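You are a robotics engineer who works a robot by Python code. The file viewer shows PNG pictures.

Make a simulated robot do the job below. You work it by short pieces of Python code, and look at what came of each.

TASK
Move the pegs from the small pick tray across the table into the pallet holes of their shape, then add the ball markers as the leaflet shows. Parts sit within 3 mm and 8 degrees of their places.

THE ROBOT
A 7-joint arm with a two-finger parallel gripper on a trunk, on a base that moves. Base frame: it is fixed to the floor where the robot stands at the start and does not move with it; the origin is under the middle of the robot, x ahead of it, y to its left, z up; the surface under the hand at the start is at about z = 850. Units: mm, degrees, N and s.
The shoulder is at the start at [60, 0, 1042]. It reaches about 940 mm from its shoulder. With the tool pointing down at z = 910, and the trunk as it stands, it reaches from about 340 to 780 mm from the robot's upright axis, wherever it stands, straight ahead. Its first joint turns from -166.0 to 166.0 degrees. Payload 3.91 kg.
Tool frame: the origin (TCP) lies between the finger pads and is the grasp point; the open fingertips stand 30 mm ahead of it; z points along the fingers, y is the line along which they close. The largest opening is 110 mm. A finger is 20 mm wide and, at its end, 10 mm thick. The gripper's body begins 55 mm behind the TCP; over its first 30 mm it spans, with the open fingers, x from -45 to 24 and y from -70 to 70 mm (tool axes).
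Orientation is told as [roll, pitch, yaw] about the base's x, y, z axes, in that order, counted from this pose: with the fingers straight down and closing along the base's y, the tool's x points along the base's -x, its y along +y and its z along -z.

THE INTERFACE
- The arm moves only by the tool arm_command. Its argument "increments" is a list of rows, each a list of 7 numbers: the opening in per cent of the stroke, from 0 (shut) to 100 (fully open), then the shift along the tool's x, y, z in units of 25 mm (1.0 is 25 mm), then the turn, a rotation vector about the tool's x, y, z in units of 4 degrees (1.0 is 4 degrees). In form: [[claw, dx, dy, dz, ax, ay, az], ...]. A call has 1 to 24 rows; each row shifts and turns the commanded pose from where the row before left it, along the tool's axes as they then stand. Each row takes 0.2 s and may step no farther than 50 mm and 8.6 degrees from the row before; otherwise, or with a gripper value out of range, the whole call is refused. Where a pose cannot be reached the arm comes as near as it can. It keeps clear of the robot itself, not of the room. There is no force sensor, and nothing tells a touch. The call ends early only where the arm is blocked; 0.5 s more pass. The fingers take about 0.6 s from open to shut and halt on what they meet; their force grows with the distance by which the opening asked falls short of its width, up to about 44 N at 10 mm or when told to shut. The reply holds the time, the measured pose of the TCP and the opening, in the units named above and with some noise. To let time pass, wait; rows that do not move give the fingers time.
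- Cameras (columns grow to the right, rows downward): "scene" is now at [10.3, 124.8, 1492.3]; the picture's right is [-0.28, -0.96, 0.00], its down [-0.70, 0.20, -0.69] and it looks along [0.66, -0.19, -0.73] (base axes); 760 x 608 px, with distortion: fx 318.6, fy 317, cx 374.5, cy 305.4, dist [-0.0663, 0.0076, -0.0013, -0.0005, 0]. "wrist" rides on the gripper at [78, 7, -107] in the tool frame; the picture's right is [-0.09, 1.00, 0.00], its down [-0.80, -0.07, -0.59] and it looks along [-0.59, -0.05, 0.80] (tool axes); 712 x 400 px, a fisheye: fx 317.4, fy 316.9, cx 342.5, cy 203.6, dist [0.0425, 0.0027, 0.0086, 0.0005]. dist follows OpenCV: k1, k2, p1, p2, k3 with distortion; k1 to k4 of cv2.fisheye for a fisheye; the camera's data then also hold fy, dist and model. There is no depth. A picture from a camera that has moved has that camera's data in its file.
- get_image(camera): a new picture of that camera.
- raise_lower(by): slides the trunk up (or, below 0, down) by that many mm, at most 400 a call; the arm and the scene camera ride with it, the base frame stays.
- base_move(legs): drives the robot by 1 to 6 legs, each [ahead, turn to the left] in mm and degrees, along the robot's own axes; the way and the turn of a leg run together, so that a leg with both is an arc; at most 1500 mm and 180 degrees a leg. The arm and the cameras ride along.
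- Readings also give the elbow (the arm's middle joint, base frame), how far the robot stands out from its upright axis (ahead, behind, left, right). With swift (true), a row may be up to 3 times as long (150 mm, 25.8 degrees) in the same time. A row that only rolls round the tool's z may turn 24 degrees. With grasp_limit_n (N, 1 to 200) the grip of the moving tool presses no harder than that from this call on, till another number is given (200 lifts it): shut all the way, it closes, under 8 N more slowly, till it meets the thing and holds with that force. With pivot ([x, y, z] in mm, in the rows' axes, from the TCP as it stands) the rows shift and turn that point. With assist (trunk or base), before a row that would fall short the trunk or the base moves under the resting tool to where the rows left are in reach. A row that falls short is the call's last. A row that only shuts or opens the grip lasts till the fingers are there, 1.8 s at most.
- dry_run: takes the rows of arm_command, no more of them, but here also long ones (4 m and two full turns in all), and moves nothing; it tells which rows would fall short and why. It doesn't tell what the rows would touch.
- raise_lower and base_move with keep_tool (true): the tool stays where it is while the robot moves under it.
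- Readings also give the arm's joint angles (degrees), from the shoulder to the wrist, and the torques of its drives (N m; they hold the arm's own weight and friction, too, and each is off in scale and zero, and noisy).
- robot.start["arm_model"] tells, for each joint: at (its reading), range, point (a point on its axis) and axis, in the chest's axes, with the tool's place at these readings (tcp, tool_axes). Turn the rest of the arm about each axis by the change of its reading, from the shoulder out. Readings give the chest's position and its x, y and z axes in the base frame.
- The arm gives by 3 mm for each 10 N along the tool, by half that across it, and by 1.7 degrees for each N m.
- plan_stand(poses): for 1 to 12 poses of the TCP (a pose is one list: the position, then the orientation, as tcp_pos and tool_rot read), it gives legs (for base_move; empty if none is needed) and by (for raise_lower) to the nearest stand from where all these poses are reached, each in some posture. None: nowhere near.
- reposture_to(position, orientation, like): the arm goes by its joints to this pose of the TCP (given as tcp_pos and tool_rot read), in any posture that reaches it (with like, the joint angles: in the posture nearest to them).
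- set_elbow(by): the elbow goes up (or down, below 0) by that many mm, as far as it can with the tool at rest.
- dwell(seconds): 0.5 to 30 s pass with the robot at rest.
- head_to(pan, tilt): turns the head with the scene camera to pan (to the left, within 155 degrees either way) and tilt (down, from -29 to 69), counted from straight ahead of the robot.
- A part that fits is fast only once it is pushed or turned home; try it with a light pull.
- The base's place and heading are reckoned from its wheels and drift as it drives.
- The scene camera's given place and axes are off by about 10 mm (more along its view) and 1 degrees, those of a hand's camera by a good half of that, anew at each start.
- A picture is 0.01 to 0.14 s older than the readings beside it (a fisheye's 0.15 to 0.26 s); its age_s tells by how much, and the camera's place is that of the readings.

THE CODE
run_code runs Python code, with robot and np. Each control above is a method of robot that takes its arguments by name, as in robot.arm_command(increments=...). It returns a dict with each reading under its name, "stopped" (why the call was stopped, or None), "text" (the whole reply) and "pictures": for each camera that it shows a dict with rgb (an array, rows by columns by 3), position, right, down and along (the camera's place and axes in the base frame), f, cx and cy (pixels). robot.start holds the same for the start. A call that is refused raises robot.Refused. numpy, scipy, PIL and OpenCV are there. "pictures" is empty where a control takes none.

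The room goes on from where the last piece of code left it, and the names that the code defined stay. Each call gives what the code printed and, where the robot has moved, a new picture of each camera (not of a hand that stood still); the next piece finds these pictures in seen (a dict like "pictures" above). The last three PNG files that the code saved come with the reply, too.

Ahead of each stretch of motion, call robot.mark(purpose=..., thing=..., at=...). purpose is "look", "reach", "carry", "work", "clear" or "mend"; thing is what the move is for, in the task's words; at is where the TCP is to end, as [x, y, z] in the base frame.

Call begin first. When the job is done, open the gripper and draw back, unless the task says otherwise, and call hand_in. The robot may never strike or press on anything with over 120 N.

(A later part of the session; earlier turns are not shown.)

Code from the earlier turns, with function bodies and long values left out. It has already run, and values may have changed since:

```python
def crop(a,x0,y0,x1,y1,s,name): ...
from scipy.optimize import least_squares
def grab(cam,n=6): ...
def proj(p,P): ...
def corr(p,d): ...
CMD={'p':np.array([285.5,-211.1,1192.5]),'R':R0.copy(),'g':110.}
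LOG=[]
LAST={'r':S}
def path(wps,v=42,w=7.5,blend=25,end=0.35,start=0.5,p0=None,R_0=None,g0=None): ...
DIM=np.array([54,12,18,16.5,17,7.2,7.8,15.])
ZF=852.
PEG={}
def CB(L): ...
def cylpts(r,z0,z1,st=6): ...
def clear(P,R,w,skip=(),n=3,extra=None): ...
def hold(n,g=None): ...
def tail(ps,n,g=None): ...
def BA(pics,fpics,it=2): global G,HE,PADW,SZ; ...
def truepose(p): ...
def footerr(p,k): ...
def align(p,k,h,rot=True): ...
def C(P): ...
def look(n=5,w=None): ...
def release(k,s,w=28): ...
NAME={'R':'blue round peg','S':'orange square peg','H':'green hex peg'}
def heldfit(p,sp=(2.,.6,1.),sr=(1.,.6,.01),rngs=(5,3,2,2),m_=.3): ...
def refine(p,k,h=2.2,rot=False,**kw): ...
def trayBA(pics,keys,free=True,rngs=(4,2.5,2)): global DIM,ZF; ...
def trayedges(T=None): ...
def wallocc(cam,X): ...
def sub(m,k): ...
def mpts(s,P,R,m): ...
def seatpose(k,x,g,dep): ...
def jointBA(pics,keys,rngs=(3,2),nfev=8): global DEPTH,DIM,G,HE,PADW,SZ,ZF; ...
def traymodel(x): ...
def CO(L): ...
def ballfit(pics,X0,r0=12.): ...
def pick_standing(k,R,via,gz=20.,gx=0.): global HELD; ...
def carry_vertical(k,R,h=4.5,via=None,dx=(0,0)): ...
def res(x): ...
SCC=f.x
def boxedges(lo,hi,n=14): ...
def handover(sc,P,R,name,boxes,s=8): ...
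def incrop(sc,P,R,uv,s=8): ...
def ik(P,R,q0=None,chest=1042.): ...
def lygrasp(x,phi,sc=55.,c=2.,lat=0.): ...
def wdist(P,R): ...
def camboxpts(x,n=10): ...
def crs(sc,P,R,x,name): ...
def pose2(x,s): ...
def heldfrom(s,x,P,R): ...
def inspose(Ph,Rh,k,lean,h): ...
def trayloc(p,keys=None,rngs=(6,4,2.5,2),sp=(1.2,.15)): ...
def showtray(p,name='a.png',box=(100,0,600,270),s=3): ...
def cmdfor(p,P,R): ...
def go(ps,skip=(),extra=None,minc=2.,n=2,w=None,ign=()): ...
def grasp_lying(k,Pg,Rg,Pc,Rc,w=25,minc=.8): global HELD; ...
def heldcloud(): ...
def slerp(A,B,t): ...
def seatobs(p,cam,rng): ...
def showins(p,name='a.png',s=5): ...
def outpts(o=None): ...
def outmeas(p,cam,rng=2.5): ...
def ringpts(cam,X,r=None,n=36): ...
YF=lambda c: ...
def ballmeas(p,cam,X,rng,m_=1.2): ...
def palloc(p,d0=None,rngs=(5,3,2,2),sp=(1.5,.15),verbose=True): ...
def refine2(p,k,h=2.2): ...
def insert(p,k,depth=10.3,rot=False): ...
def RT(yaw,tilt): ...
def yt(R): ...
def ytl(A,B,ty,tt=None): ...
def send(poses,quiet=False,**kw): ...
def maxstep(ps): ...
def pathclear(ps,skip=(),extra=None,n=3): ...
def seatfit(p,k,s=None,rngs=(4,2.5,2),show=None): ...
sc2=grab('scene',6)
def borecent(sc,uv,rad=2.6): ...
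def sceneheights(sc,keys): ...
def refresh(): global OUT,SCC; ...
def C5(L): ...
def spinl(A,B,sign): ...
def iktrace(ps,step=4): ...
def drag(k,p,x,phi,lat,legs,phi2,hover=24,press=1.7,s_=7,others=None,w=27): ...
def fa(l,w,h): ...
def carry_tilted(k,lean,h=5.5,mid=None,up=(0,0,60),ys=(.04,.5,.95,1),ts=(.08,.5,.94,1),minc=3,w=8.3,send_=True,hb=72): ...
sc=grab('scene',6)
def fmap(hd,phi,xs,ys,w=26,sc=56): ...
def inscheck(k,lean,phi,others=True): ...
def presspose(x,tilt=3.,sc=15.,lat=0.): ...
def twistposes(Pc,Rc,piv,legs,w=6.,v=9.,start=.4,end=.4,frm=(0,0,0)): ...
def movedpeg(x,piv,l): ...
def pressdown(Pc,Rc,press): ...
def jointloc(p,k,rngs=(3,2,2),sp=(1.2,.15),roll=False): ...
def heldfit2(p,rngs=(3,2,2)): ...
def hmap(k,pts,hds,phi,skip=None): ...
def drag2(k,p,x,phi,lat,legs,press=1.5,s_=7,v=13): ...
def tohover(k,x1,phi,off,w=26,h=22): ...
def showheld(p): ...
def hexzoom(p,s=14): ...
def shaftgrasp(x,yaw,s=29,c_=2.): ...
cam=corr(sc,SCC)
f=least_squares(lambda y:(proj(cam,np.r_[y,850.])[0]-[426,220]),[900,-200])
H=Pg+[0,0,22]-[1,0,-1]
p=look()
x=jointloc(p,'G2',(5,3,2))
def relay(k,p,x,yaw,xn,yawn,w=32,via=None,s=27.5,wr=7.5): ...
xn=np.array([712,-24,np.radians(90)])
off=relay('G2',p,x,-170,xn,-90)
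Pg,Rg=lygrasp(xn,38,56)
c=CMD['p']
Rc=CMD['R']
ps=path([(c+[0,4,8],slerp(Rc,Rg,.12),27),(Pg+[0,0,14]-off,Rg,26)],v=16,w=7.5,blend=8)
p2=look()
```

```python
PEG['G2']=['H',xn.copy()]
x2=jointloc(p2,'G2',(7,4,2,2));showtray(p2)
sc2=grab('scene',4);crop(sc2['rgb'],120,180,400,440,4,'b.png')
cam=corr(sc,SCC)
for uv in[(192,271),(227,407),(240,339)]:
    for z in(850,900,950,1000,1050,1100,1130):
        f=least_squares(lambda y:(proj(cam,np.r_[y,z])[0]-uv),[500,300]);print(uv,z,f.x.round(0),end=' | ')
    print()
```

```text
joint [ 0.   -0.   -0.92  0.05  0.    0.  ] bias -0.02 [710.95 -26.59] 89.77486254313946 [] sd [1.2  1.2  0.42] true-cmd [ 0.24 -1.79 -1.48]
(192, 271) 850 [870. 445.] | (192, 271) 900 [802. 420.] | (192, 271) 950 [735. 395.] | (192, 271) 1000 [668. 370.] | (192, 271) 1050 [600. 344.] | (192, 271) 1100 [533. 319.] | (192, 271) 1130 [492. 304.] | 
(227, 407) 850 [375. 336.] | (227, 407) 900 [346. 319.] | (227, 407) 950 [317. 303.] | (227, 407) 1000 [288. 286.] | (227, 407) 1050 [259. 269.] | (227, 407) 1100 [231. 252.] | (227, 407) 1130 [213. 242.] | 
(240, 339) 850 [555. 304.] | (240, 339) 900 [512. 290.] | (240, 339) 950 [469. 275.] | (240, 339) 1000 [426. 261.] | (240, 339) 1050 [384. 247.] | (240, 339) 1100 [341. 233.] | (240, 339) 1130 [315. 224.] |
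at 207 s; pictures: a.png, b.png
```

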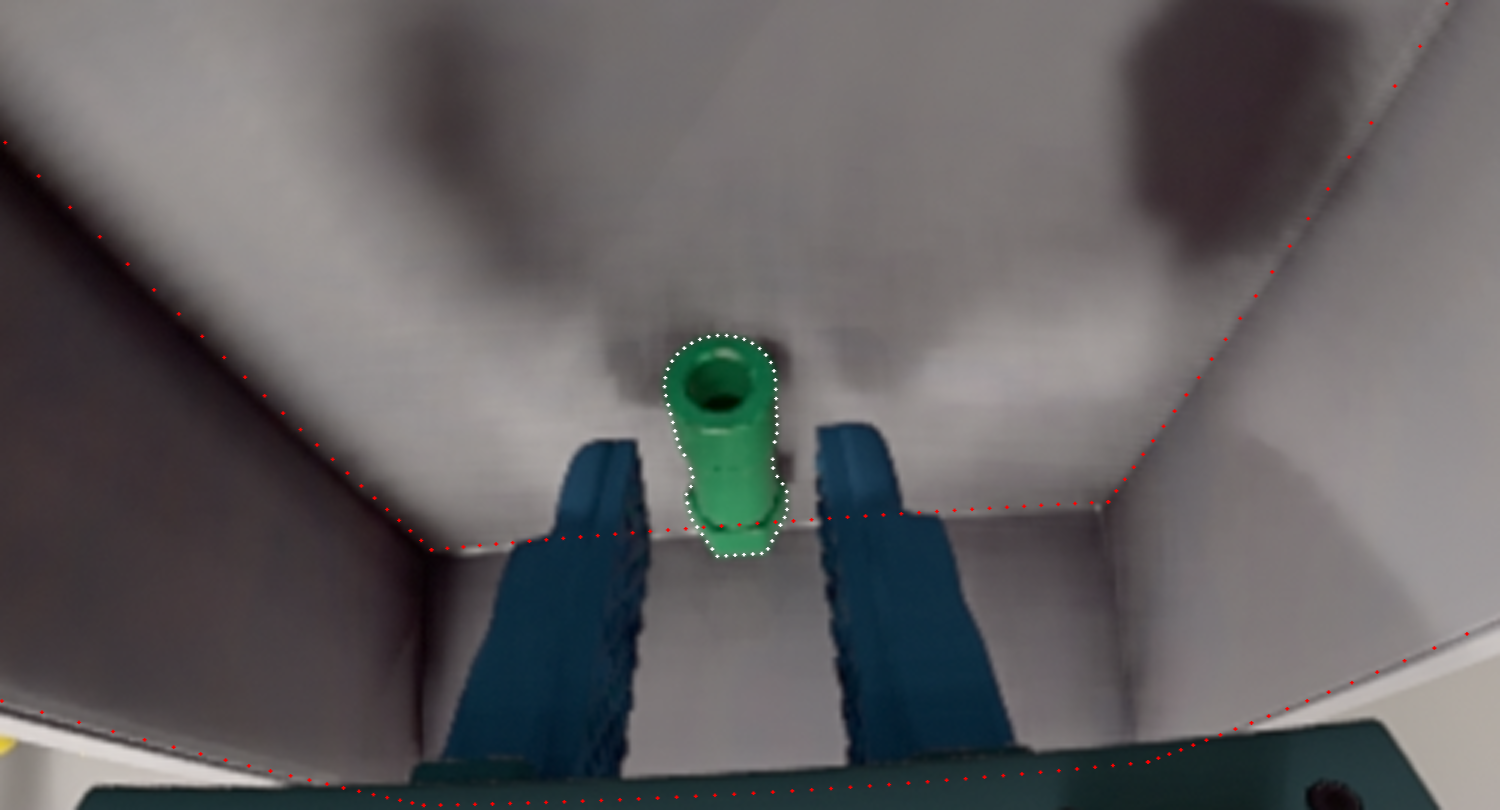

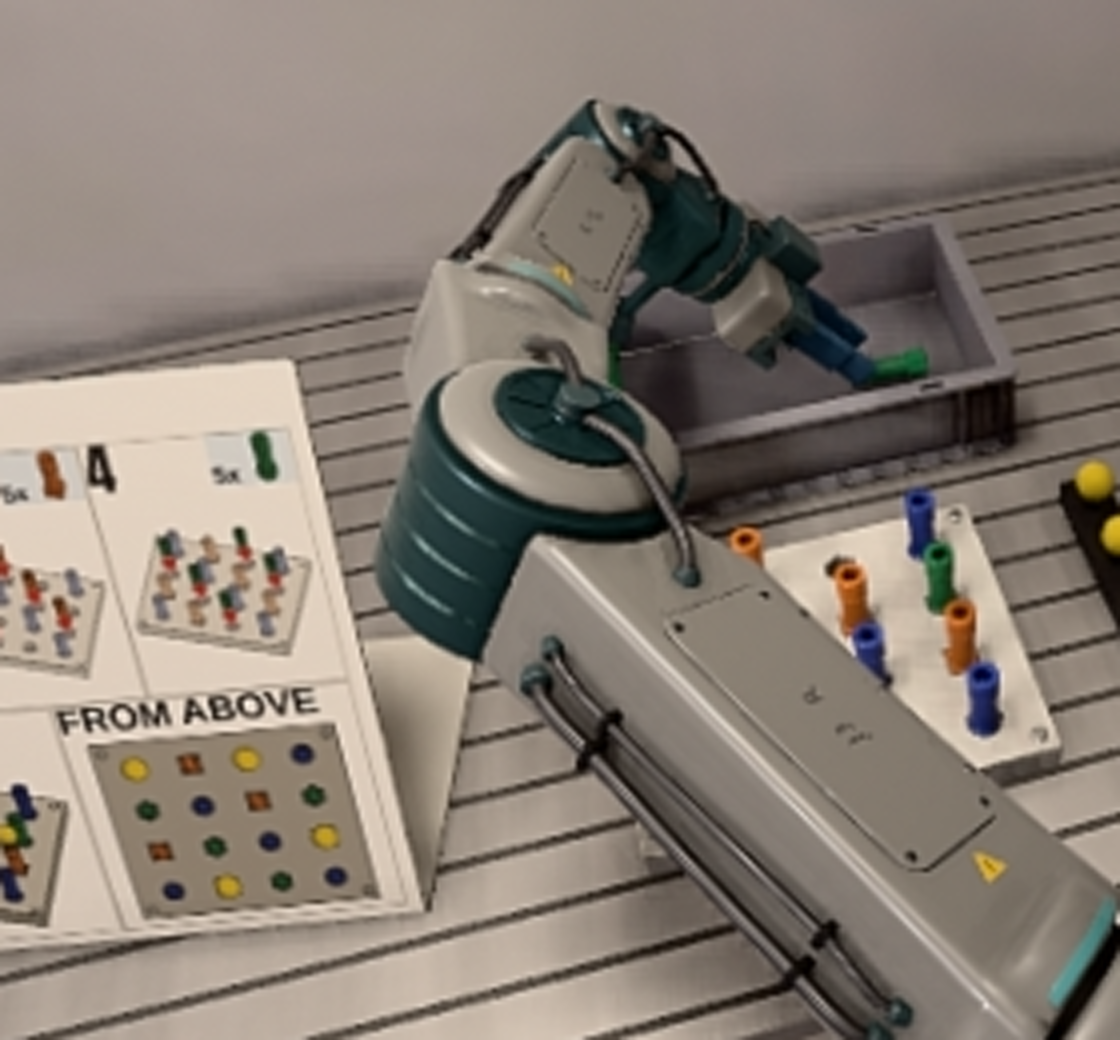

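```python
Pg,Rg=lygrasp(x2,38,56)
p=grasp_lying('G2',Pg,Rg,*cmdfor(p2,Pg,Rg),w=26);showheld(p)
ps=carry_tilted((1,0),-90,up=(0,0,62),mid=[610,80,1020],ys=(.04,.5,.95,1),ts=(.14,.62,.97,1),send_=False);iktrace(ps,3)
```

```text
3 [(1.8, 'floor', 'tip'), (19.8, 'wall', 'cam'), (48.9, 'G5', 'cam'), (54.2, 'G1', 'cam')]
t 208.5 cmd [710.97  42.03 891.27] [-90.14 -38.1 ] meas [712.3, 42.1, 889.9] [0.1, -37.9, -90.2] w 16.7 q [-38.6, 74.3, -60.4, 58.6, 20.6, 70.8, 90.6] chest [-0.1, 0.2, 1040.5]
off [ 1.43 -0.84 -1.87] [ 0.09 -0.16 -0.11]
held [-38.6    0.    59.14]
(np.float64(34.26191274347146), np.float64(7.950422761229792))
16 [(6.5, 'pallet', 'held', 15), (8.3, 'wall', 'held', 5), (12.0, 'floor', 'held', 0), (17.3, '(2, 0)', 'tip', 15), (21.8, '(0, 0)', 'tip', 15), (24.4, '(1, 1)', 'fing', 15)]
[-24.  61. -22.  59. -16.  70. 108.] 0.0
[-12.  46.  -5.  69. -11.  68. 103.] 0.0
[-3. 34.  2. 84. 10. 62. 89.] 0.0
[  2.  25.   3. 103.  39.  59.  67.] 0.0
[  3.  24.   3. 120.  63.  60.  44.] 0.0
[  1.  29.   1. 121.  68.  58.  36.] 0.0
[  1.  29.   0. 121.  68.  58.  35.] 0.0
at 209 s; pictures: scene, wrist, a.png
```

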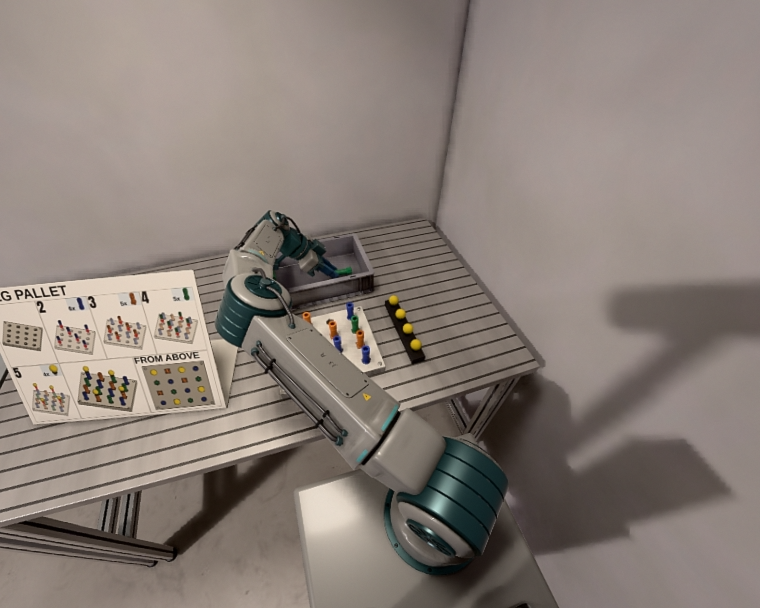

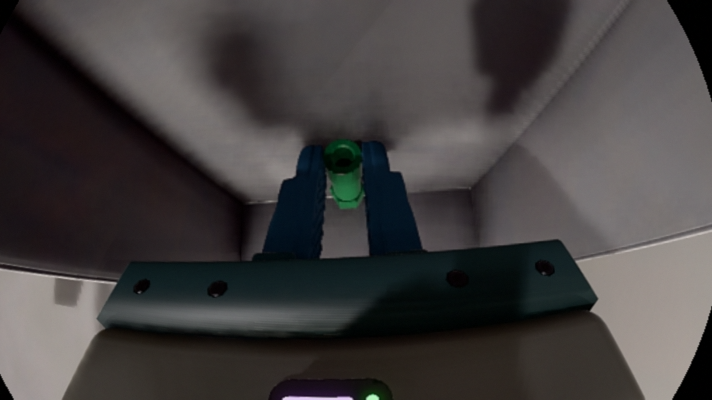

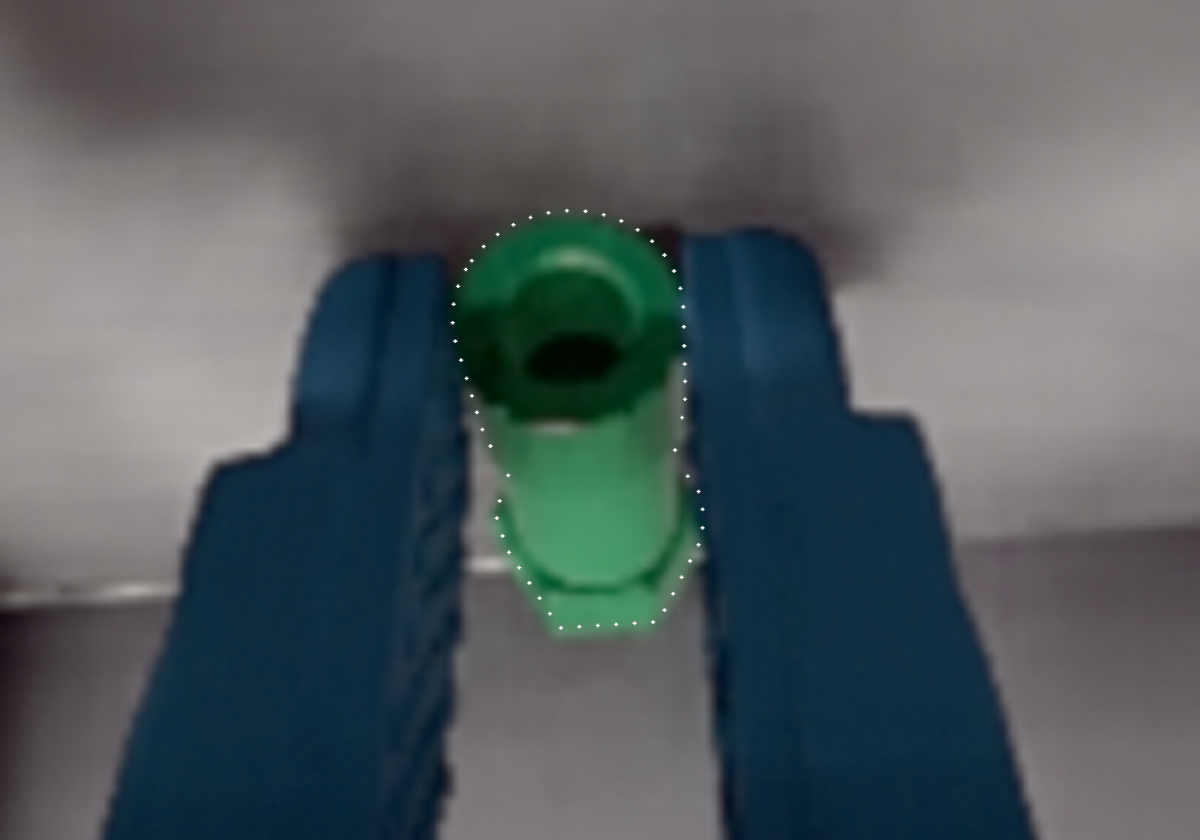

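```python
heldfit2(p)
p=carry_tilted((1,0),-90,h=6,up=(0,0,76),mid=[620,70,1030],ys=(.04,.5,.95,1),ts=(.16,.62,.97,1));hexzoom(p)
```

```text
held dx [ 0.01  1.32  1.7  -0.33 -0.01 -0.   -0.31  0.08] foot [-37.89  -0.01  57.28] n 16 19 of 58 res 0.14
(np.float64(38.79284808775391), np.float64(8.05781173768382))
16 [(7.0, 'pallet', 'held', 15), (13.5, 'floor', 'held', 0), (17.0, '(2, 0)', 'tip', 15), (19.5, 'wall', 'held', 5), (21.6, '(0, 0)', 'tip', 15)]
t 212.4 cmd [481.05 161.81 941.65] [-89.22  51.77] meas [482.5, 159.8, 940.1] [-0.1, 52.0, -89.2] w 16.7 q [-23.9, 33.0, -29.0, 121.1, 77.0, 71.2, 30.7] chest [0.5, 0.2, 1043.5]
off [ 1.48 -2.4  -1.27] [ 0.11 -0.01  0.04]
palloc [ 0.15 -0.5   0.11  0.03 -0.04  0.1 ] n 0 29 balls 0 [((0, 0), 33, [0.2, 0.3]), ((3, 0), 38, [0.2, -0.1]), ((2, 0), 34, [-0.1, 0.2])] sd [0.3  0.32 0.41] true-cmd [ 1.63 -2.91 -1.17]
held dx [ 0.    0.55  0.13 -0.47 -0.   -0.    0.   -0.06] foot [-38.58  -0.01  58.95] n 13 15 of 57 res 0.2
foot - hole [-0.67 -2.66  4.31] tilt [ 0.27 -0.05] yaw 0.14
elbow [281.1, 79.9, 1343.1]
at 212 s; pictures: scene, wrist, a.png, b.png
```

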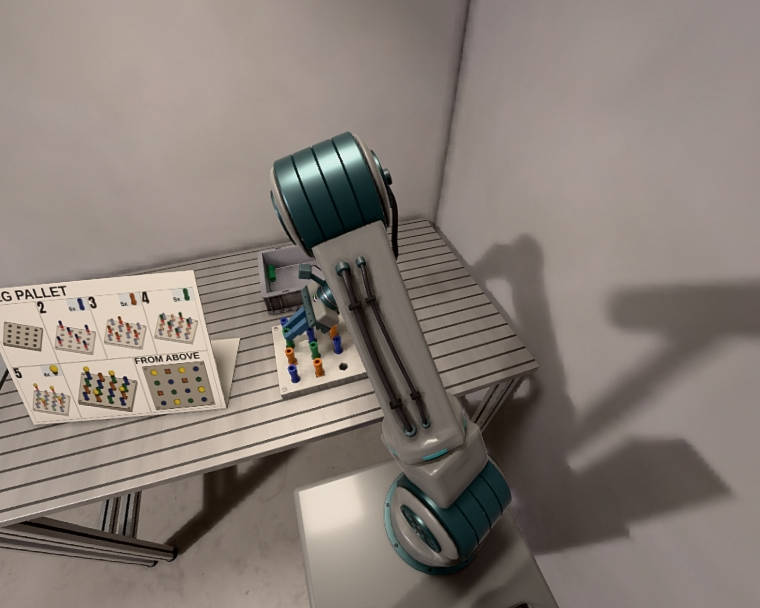

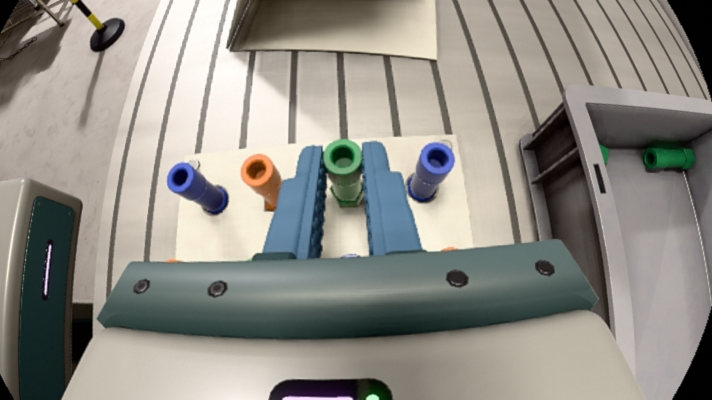

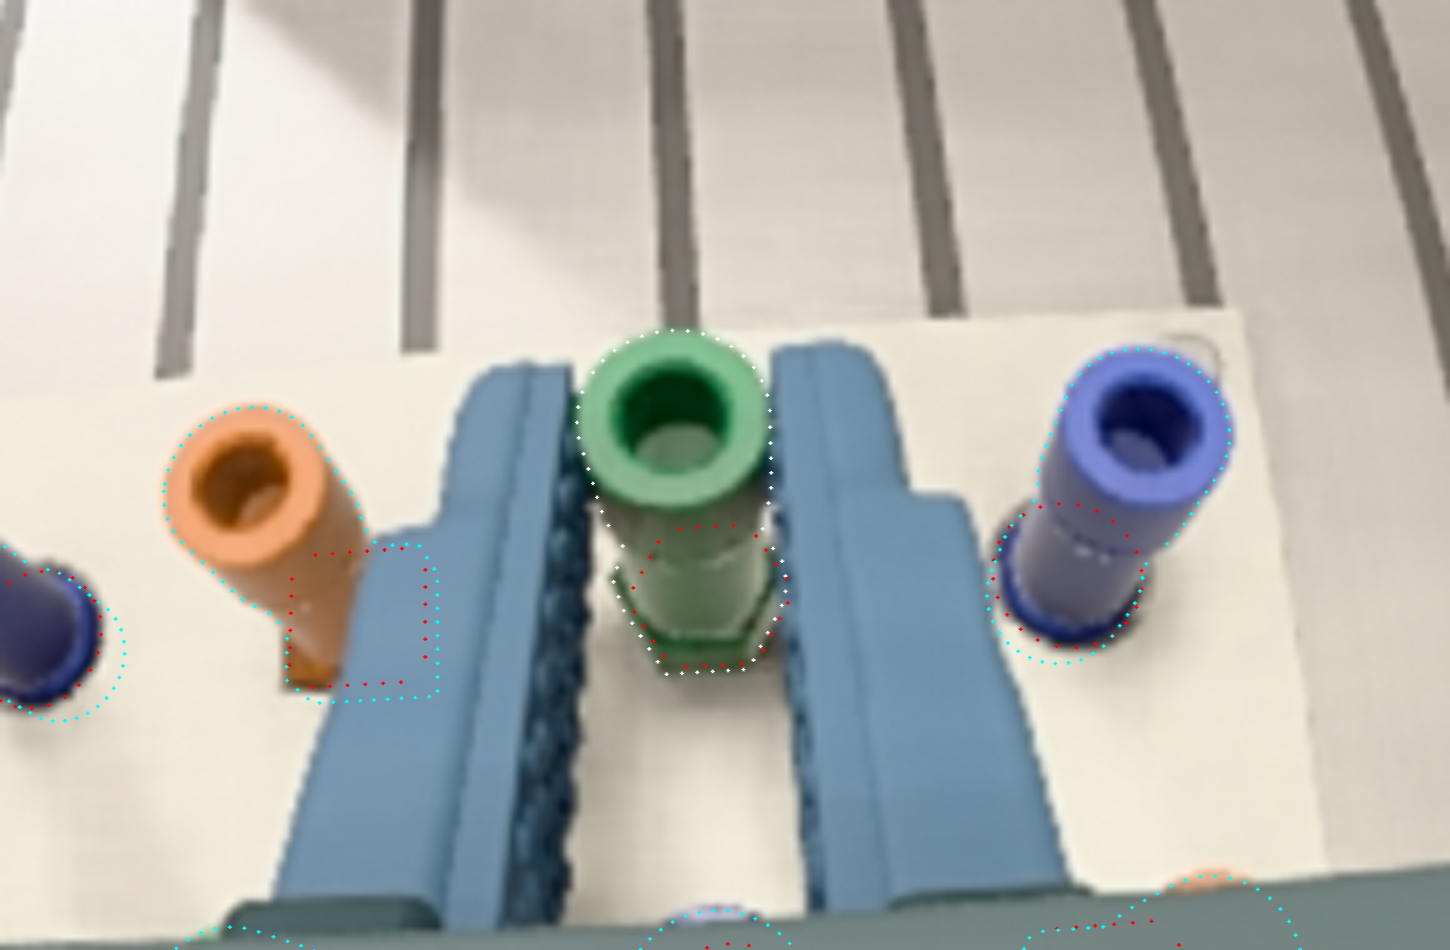

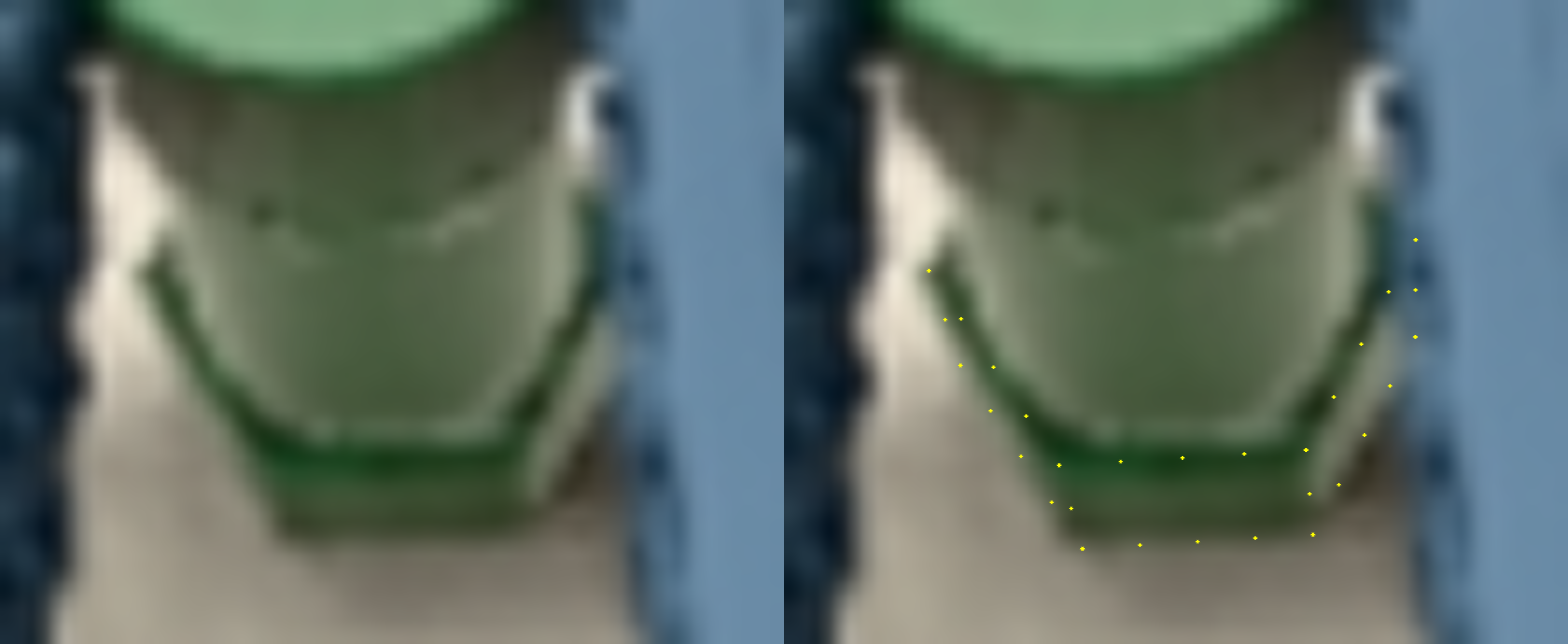

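```python
p,e=refine2(p,(1,0),2.6);hexzoom(p)
```

```text
foot - hole [-0.67 -2.66  4.31] tilt [ 0.27 -0.05] yaw 0.14
t 213.0 cmd [481.72 164.8  940.05] [-89.35  51.49] meas [482.2, 163.4, 937.9] [-0.3, 51.5, -89.5] w 16.7 q [-24.4, 33.1, -28.9, 121.0, 77.1, 70.5, 31.1] chest [0.3, 0.1, 1043.5]
off [-0.11 -1.62 -1.47] [-0.12  0.07  0.21]
palloc [ 1.73 -0.41 -0.35  0.02 -0.04  0.13] n 6 27 balls 0 [((0, 0), 35, [0.1, 0.6]), ((3, 0), 45, [0.2, -0.0]), ((2, 0), 34, [-0.1, 0.4])] sd [0.28 0.25 0.4 ] true-cmd [ 1.62 -2.02 -1.82]
held dx [ 0.    0.5  -0.03 -0.12  0.   -0.   -0.01 -0.01] foot [-38.87   0.    58.84] n 14 13 of 58 res 0.13
foot - hole [-0.17  0.34  1.69] tilt [-0.59  0.07] yaw 0.2
at 213 s; pictures: scene, wrist, a.png, b.png
```

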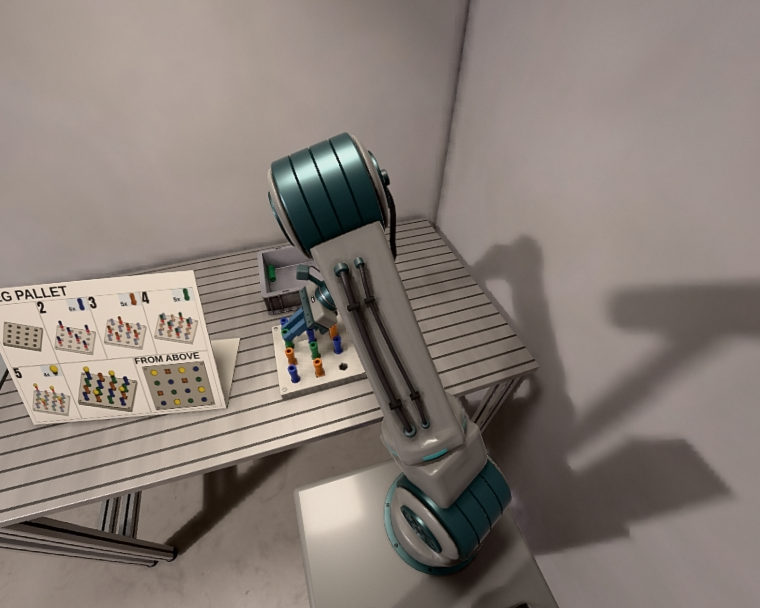

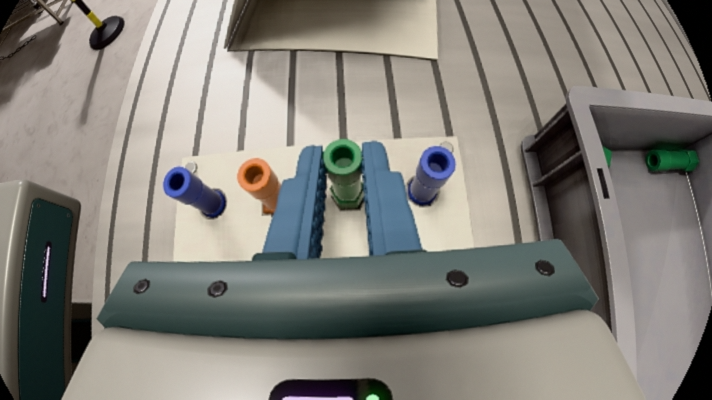

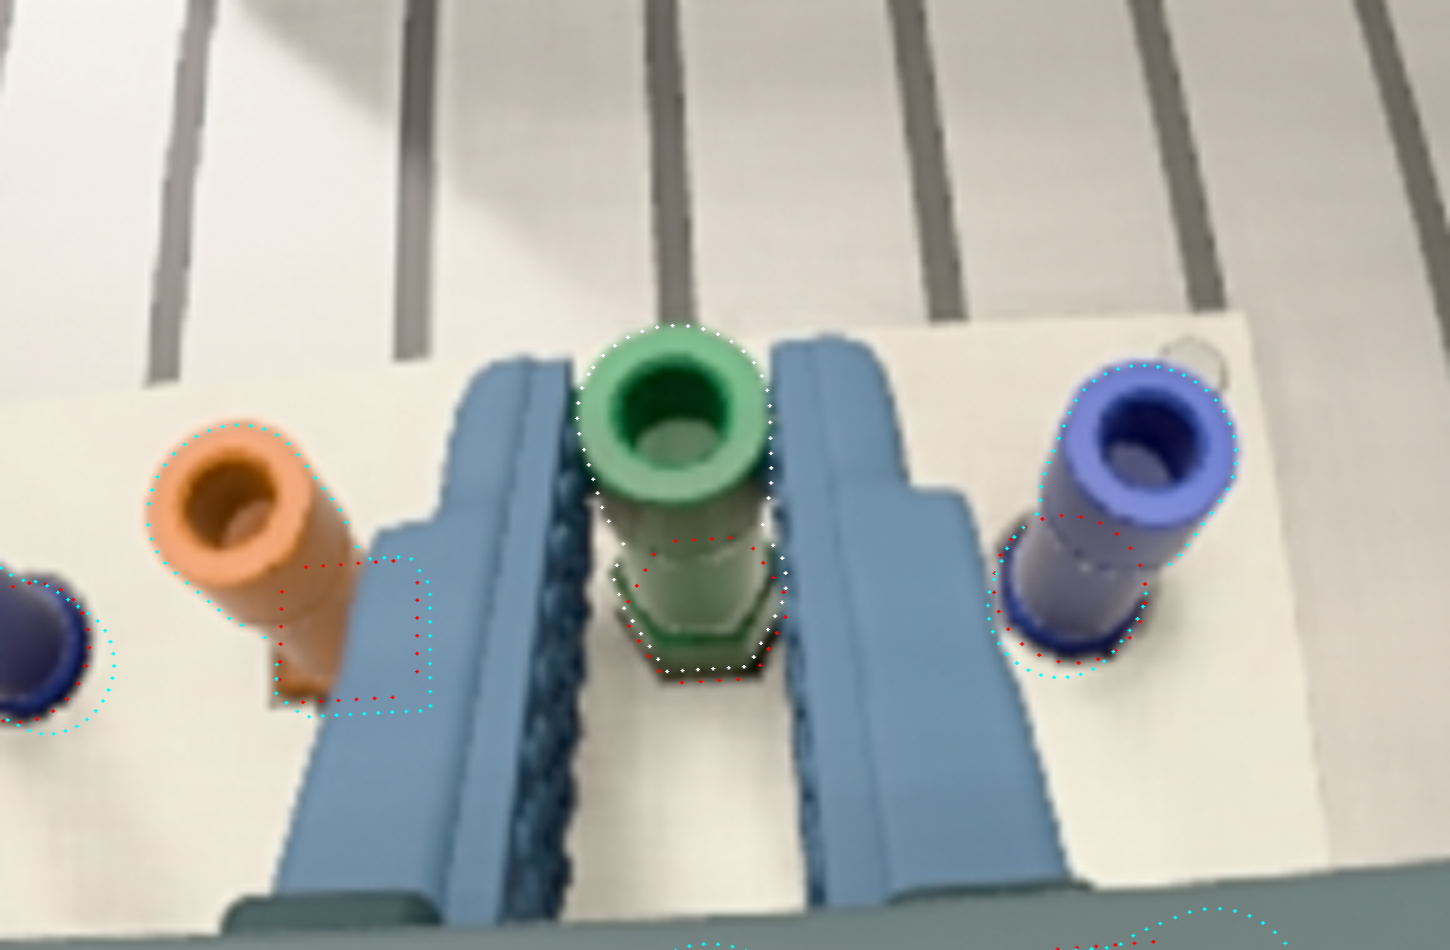

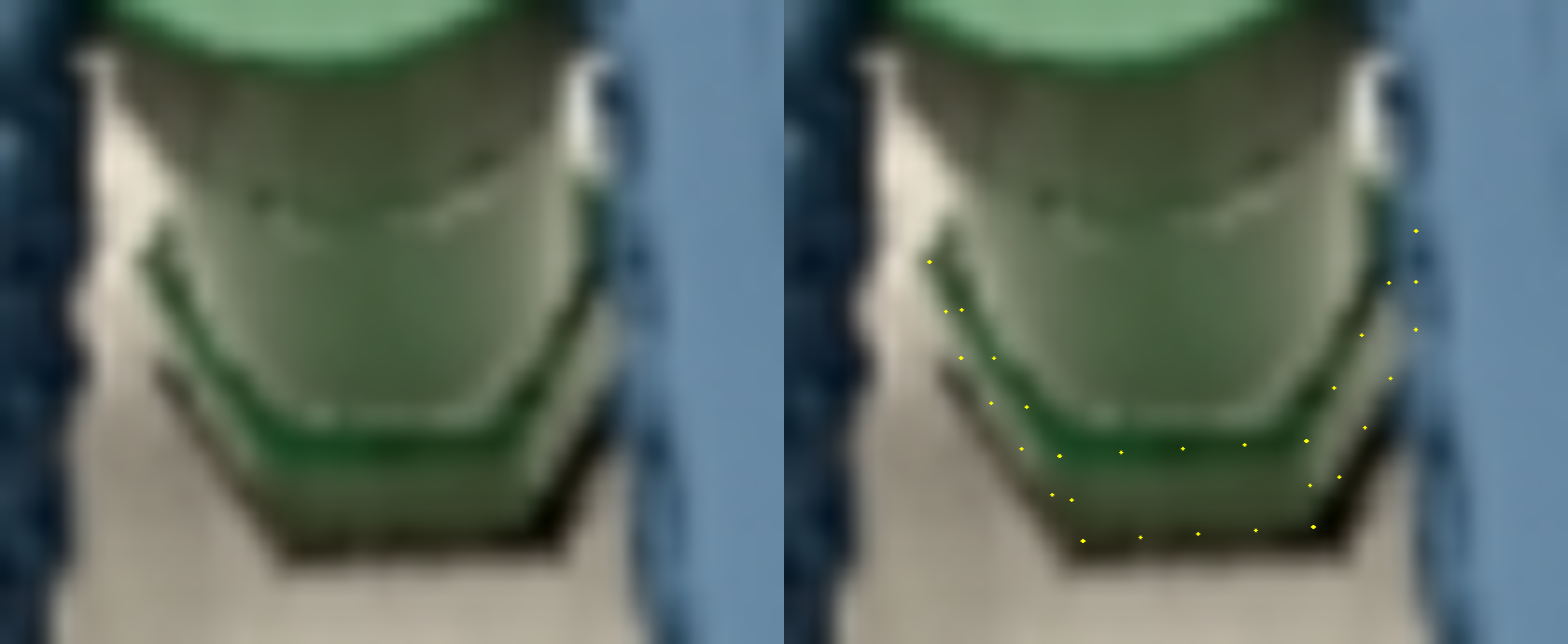

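```python
q,e=insert(p,(1,0),10.0)
# plan for the corner peg (no motion)
x=PEG['G5'][1]
for t in(3,5,8,12):
  for scn in(13,15):
    for lat in(0,-2,-4):
        P,R=presspose(x,t,scn,lat);print(t,scn,lat,clear(P,R,0,['G5'],1),wdist(P,R).round(),end=' | ')
    print()
```

```text
foot - hole [-0.17  0.34  1.69] tilt [-0.59  0.07] yaw 0.2
foot - hole [-0.17  0.34  1.69] tilt [-0.59  0.07] yaw 0.2
t 214.3 cmd [481.89 164.46 928.36] [-89.35  51.49] meas [484.3, 163.3, 926.9] [-0.3, 51.5, -89.5] w 16.7 q [-24.8, 34.8, -29.5, 121.1, 78.5, 70.9, 29.4] chest [0.4, 0.1, 1043.5]
off [ 0.97 -2.05 -2.17] [-0.11  0.06  0.17]
palloc [ 1.02 -0.27  0.74  0.04 -0.01  0.08] n 1 34 balls 0 [((0, 0), 32, [0.2, 0.1]), ((3, 0), 43, [0.3, -0.2]), ((2, 0), 41, [0.1, 0.1])] sd [0.27 0.27 0.37] true-cmd [ 1.99 -2.31 -1.43]
foot - hole [ 0.39 -0.26 -9.6 ] tilt [-0.56  0.09] yaw 0.11
[0.24, -17.07, -1.97, -4.8, 0.45, 0.85, -0.08]
3 13 0 [(-1.2, 'wall', 'fing')] 745.0 | 3 13 -2 [(0.8, 'wall', 'fing')] 745.0 | 3 13 -4 [(2.0, 'wall', 'tip')] 744.0 | 
3 15 0 [(-1.2, 'wall', 'fing')] 743.0 | 3 15 -2 [(0.8, 'wall', 'fing')] 743.0 | 3 15 -4 [(2.8, 'wall', 'fing')] 742.0 | 
5 13 0 [(-1.2, 'wall', 'fing')] 737.0 | 5 13 -2 [(0.8, 'wall', 'fing')] 737.0 | 5 13 -4 [(2.0, 'wall', 'tip')] 736.0 | 
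5 15 0 [(-1.2, 'wall', 'fing')] 735.0 | 5 15 -2 [(0.8, 'wall', 'fing')] 735.0 | 5 15 -4 [(2.8, 'wall', 'fing')] 734.0 | 
8 13 0 [(-1.2, 'wall', 'fing')] 725.0 | 8 13 -2 [(0.8, 'wall', 'fing')] 725.0 | 8 13 -4 [(2.1, 'wall', 'tip')] 724.0 | 
8 15 0 [(-1.2, 'wall', 'fing')] 724.0 | 8 15 -2 [(0.8, 'wall', 'fing')] 723.0 | 8 15 -4 [(2.8, 'wall', 'fing')] 722.0 | 
12 13 0 [(-1.2, 'wall', 'fing')] 710.0 | 12 13 -2 [(0.8, 'wall', 'fing')] 709.0 | 12 13 -4 [(2.2, 'wall', 'tip')] 709.0 | 
12 15 0 [(-1.2, 'wall', 'fing')] 708.0 | 12 15 -2 [(0.8, 'wall', 'fing')] 707.0 | 12 15 -4 [(2.8, 'wall', 'fing')] 707.0 |
at 214 s; pictures: scene, wrist, a.png
```

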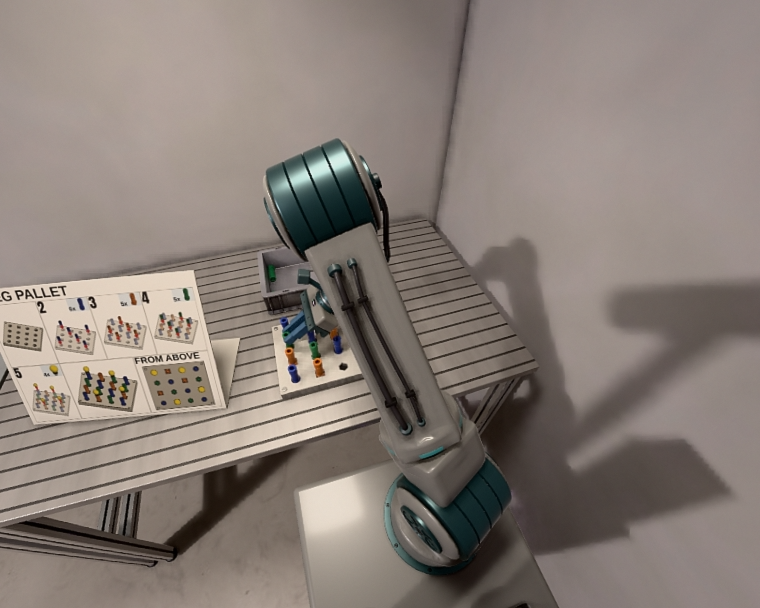

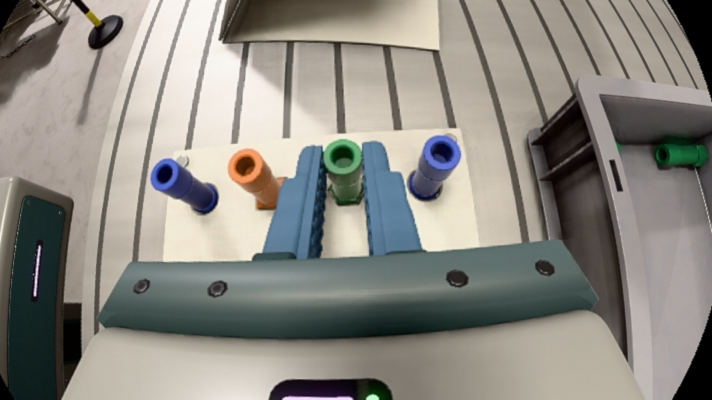

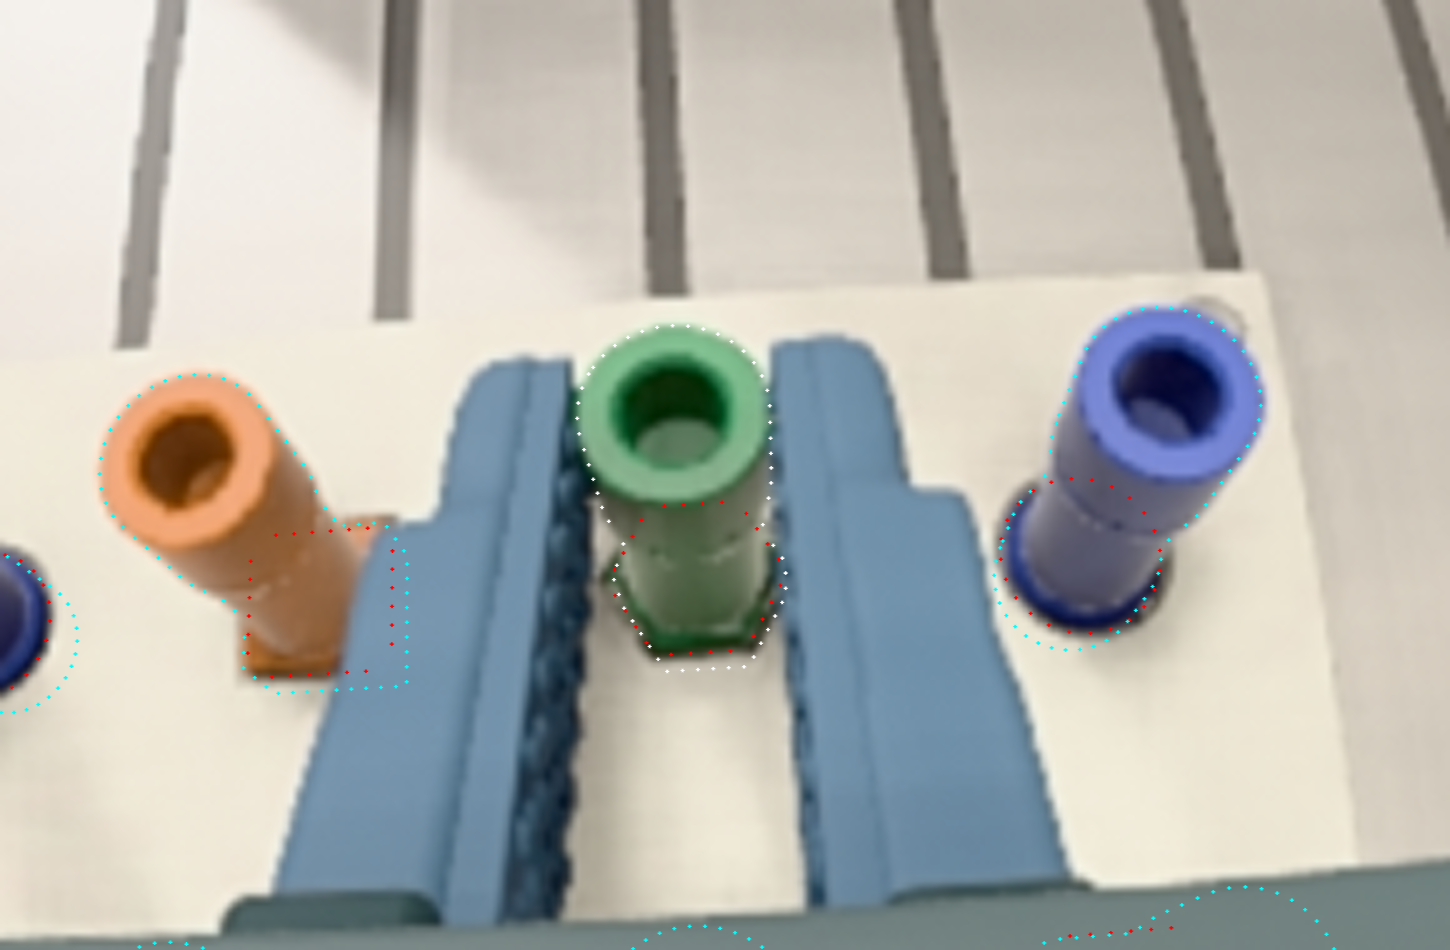

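```python
for phi in(28,30): hmap('G5',[(775,180),(770,175),(765,168),(760,160),(775,160),(775,150),(780,140)],range(165,205,5),phi)
def shaftpress(x,tilt,sc,lat):
    h=np.array([np.cos(x[2]),np.sin(x[2]),0]);_,R=lygrasp(x,tilt);t=np.radians(tilt)
    z=max(17.5-(sc-13.5)*np.tan(t),16.3+9*np.sin(t))
    return np.array([x[0],x[1],ZF+z])+h*sc+R[:,1]*lat-R[:,2]*30,R
for t in(9,10,11):
    P,R=shaftpress(x,t,13,-3);print(t,P,clear(P,R,0,['G5'],2),wdist(P,R))
```

```text
phi 28          165   170   175   180   185   190   195   200
 775  180      -7.0  -4.4   0.1   5.9   5.9   5.9  10.4  16.9
 770  175      -5.9  -1.3   4.8   5.9   5.9   6.7  13.8  17.3
 765  168      -1.3   4.0   5.9   5.9   5.9  12.3  14.7  14.4
 760  160       4.6   5.9   5.9   5.9  11.0  13.8  11.1  10.3
 775  160       4.8   5.9   5.9   5.9  11.2  18.4  21.5  19.9
 775  150       5.9   5.9   5.9  12.2  20.0  23.5  21.4  19.7
 780  140       5.9   5.9  12.9  22.2  22.5  21.7  20.4  19.0
phi 30          165   170   175   180   185   190   195   200
 775  180      -7.0  -4.8  -0.1   4.0   4.0   4.0  10.6  16.4
 770  175      -6.8  -2.6   4.0   4.0   4.0   6.4  13.6  14.8
 765  168      -2.6   3.4   4.0   4.0   4.0  12.0  12.6  12.0
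 760  160       3.5   4.0   4.0   4.0  11.2  11.3   8.6   8.3
 775  160       3.7   4.0   4.0   4.0  11.2  18.4  18.8  17.2
 775  150       4.0   4.0   4.0  12.1  20.2  21.2  18.6  17.0
 780  140       4.0   4.0  12.6  20.8  20.9  19.7  17.9  15.8
9 [780.69 202.61 905.52] [(1.8, 'wall', 'fing'), (16.1, 'floor', 'tip')] 720.7505660288657
10 [780.17 202.6  905.59] [(1.8, 'wall', 'fing'), (16.1, 'floor', 'tip')] 716.8280051243943
11 [779.66 202.6  905.65] [(1.8, 'wall', 'fing'), (16.1, 'floor', 'tip')] 712.9126337882118
at 214 s; pictures: none, as the robot has not moved
```

```python
x=PEG['G5'][1];Pp,Rp=shaftpress(x,10,13,-3);c=CMD['p'];Rc=CMD['R'];H=Pp+[-4,-5,15]-[.5,-1,-1.5]
ps=path([(c+[0,0,44],Rc,28,28),(np.array([610,160,1012.]),ytl(Rc,Rp,.5),12),(H+[-32,-14,66],ytl(Rc,Rp,.95),0),(H+[-8,-4,28],Rp,0,28),(H,Rp,0,20)],blend=25,end=.3,w=8.0,g0=28)
print(len(ps),maxstep(ps),max(wdist(a,b) for a,b,_ in ps));assert maxstep(ps)[1]<8.55
release((1,0),'H',28)
robot.mark(purpose='reach',thing='green hex peg in the far left corner of the tray',at=Pp.tolist())
go(ps,skip=[(1,0)]);p=look();trayloc(p);showtray(p);print(LAST['r']['elbow'])
```

```text
20 (np.float64(25.125735556022427), np.float64(7.577782930041749)) 713.1145155551344
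20 [(5.7, 'wall', 'fing', 19), (12.2, '(2, 0)', 'tip', 0), (15.0, '(0, 0)', 'tip', 0), (15.1, 'G5', 'tip', 19), (27.5, '(1, 1)', 'fing', 0)]
t 219.4 cmd [775.67 198.6  922.09] [  0.55 -10.  ] meas [775.5, 195.8, 921.3] [0.0, -10.1, 0.7] w 0.0 q [-25.4, 66.4, -28.9, 40.2, 25.8, 67.7, 6.4] chest [0.4, 0.2, 1043.5]
off [ 0.77 -3.17 -0.12] [ 0.01 -0.24  0.  ]
trayloc [-1.52  1.8  -1.38  0.02  0.03  0.03] [('G5', 53)] sd [0.47 0.29 0.91] true-cmd [-0.75 -1.37 -1.5 ] [ 0.03 -0.21  0.03]
[396.1, 138.3, 1162.8]
at 219 s; pictures: scene, wrist, a.png
```

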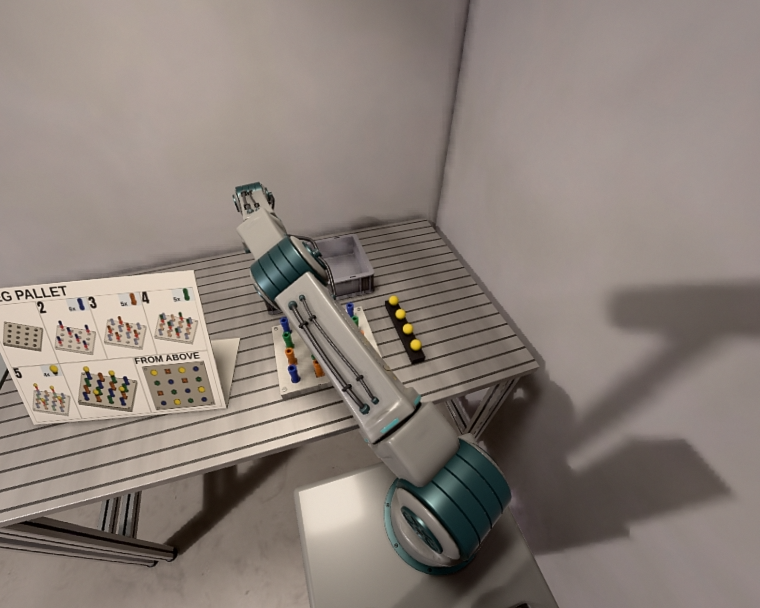

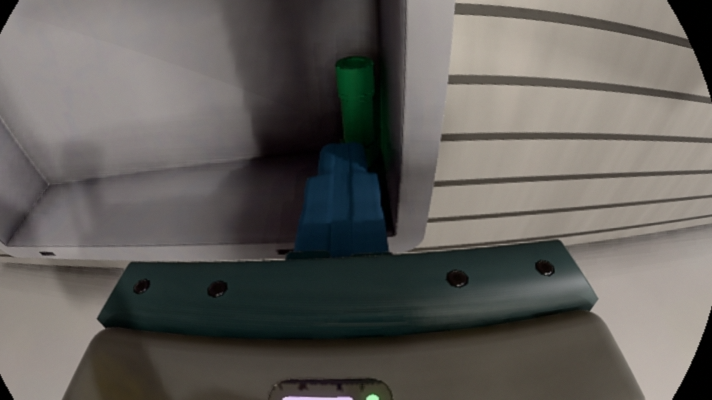

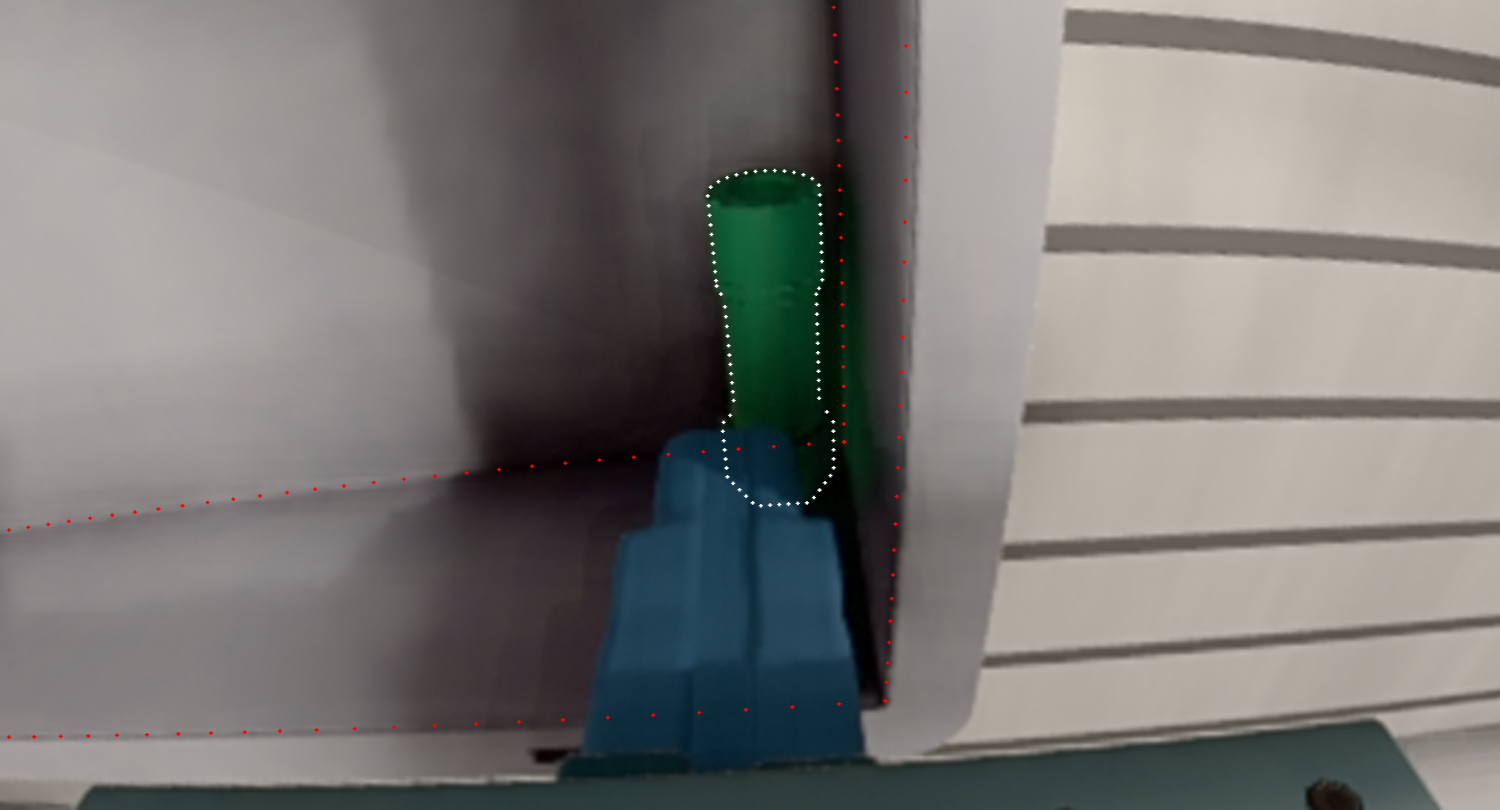

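```python
Pp,Rp=shaftpress(x,10,13.5,-3);Pc,Rc=cmdfor(p,Pp,Rp);press=1.7
pivT=np.r_[x[:2]+13.5*np.array([np.cos(x[2]),np.sin(x[2])]),ZF+17.5];piv=pivT+(Pc-Pp)-[0,0,press]
legs=[(-10,-6,0),(-20,-22,6),(-24,-46,14)]
tw=twistposes(Pc-[0,0,press],Rc,piv,legs,v=10)
print(pathclear([(a+(Pp-Pc),b,0) for a,b,c in tw],['G5']),len(tw))
robot.mark(purpose='work',thing='slide the green hex peg out of the tray corner',at=(Pp+[-24,-46,0]).tolist())
send(tail(pressdown(Pc,Rc,press)+tw,2))
x0=x.copy();PEG['G5'][1]=movedpeg(x0,pivT,legs[-1]);q=look();q['d']=np.zeros(6);showtray(q)
```

```text
[(3.5, 'wall', 'fing', 0), (14.4, 'floor', 'tip', 0), (44.6, 'leaflet', 'wrist', 0)] 8
t 222.5 cmd [757.32 156.81 905.39] [14.52 -9.79] meas [756.7, 158.2, 908.1] [0.2, -10.3, 14.7] w 0.0 q [-24.1, 60.2, -26.3, 55.1, 27.3, 59.4, -14.8] chest [-1.7, -0.4, 1042.1]
off [-0.14  0.91  3.37] [ 0.24 -0.53  0.2 ]
at 223 s; pictures: scene, wrist, a.png
```

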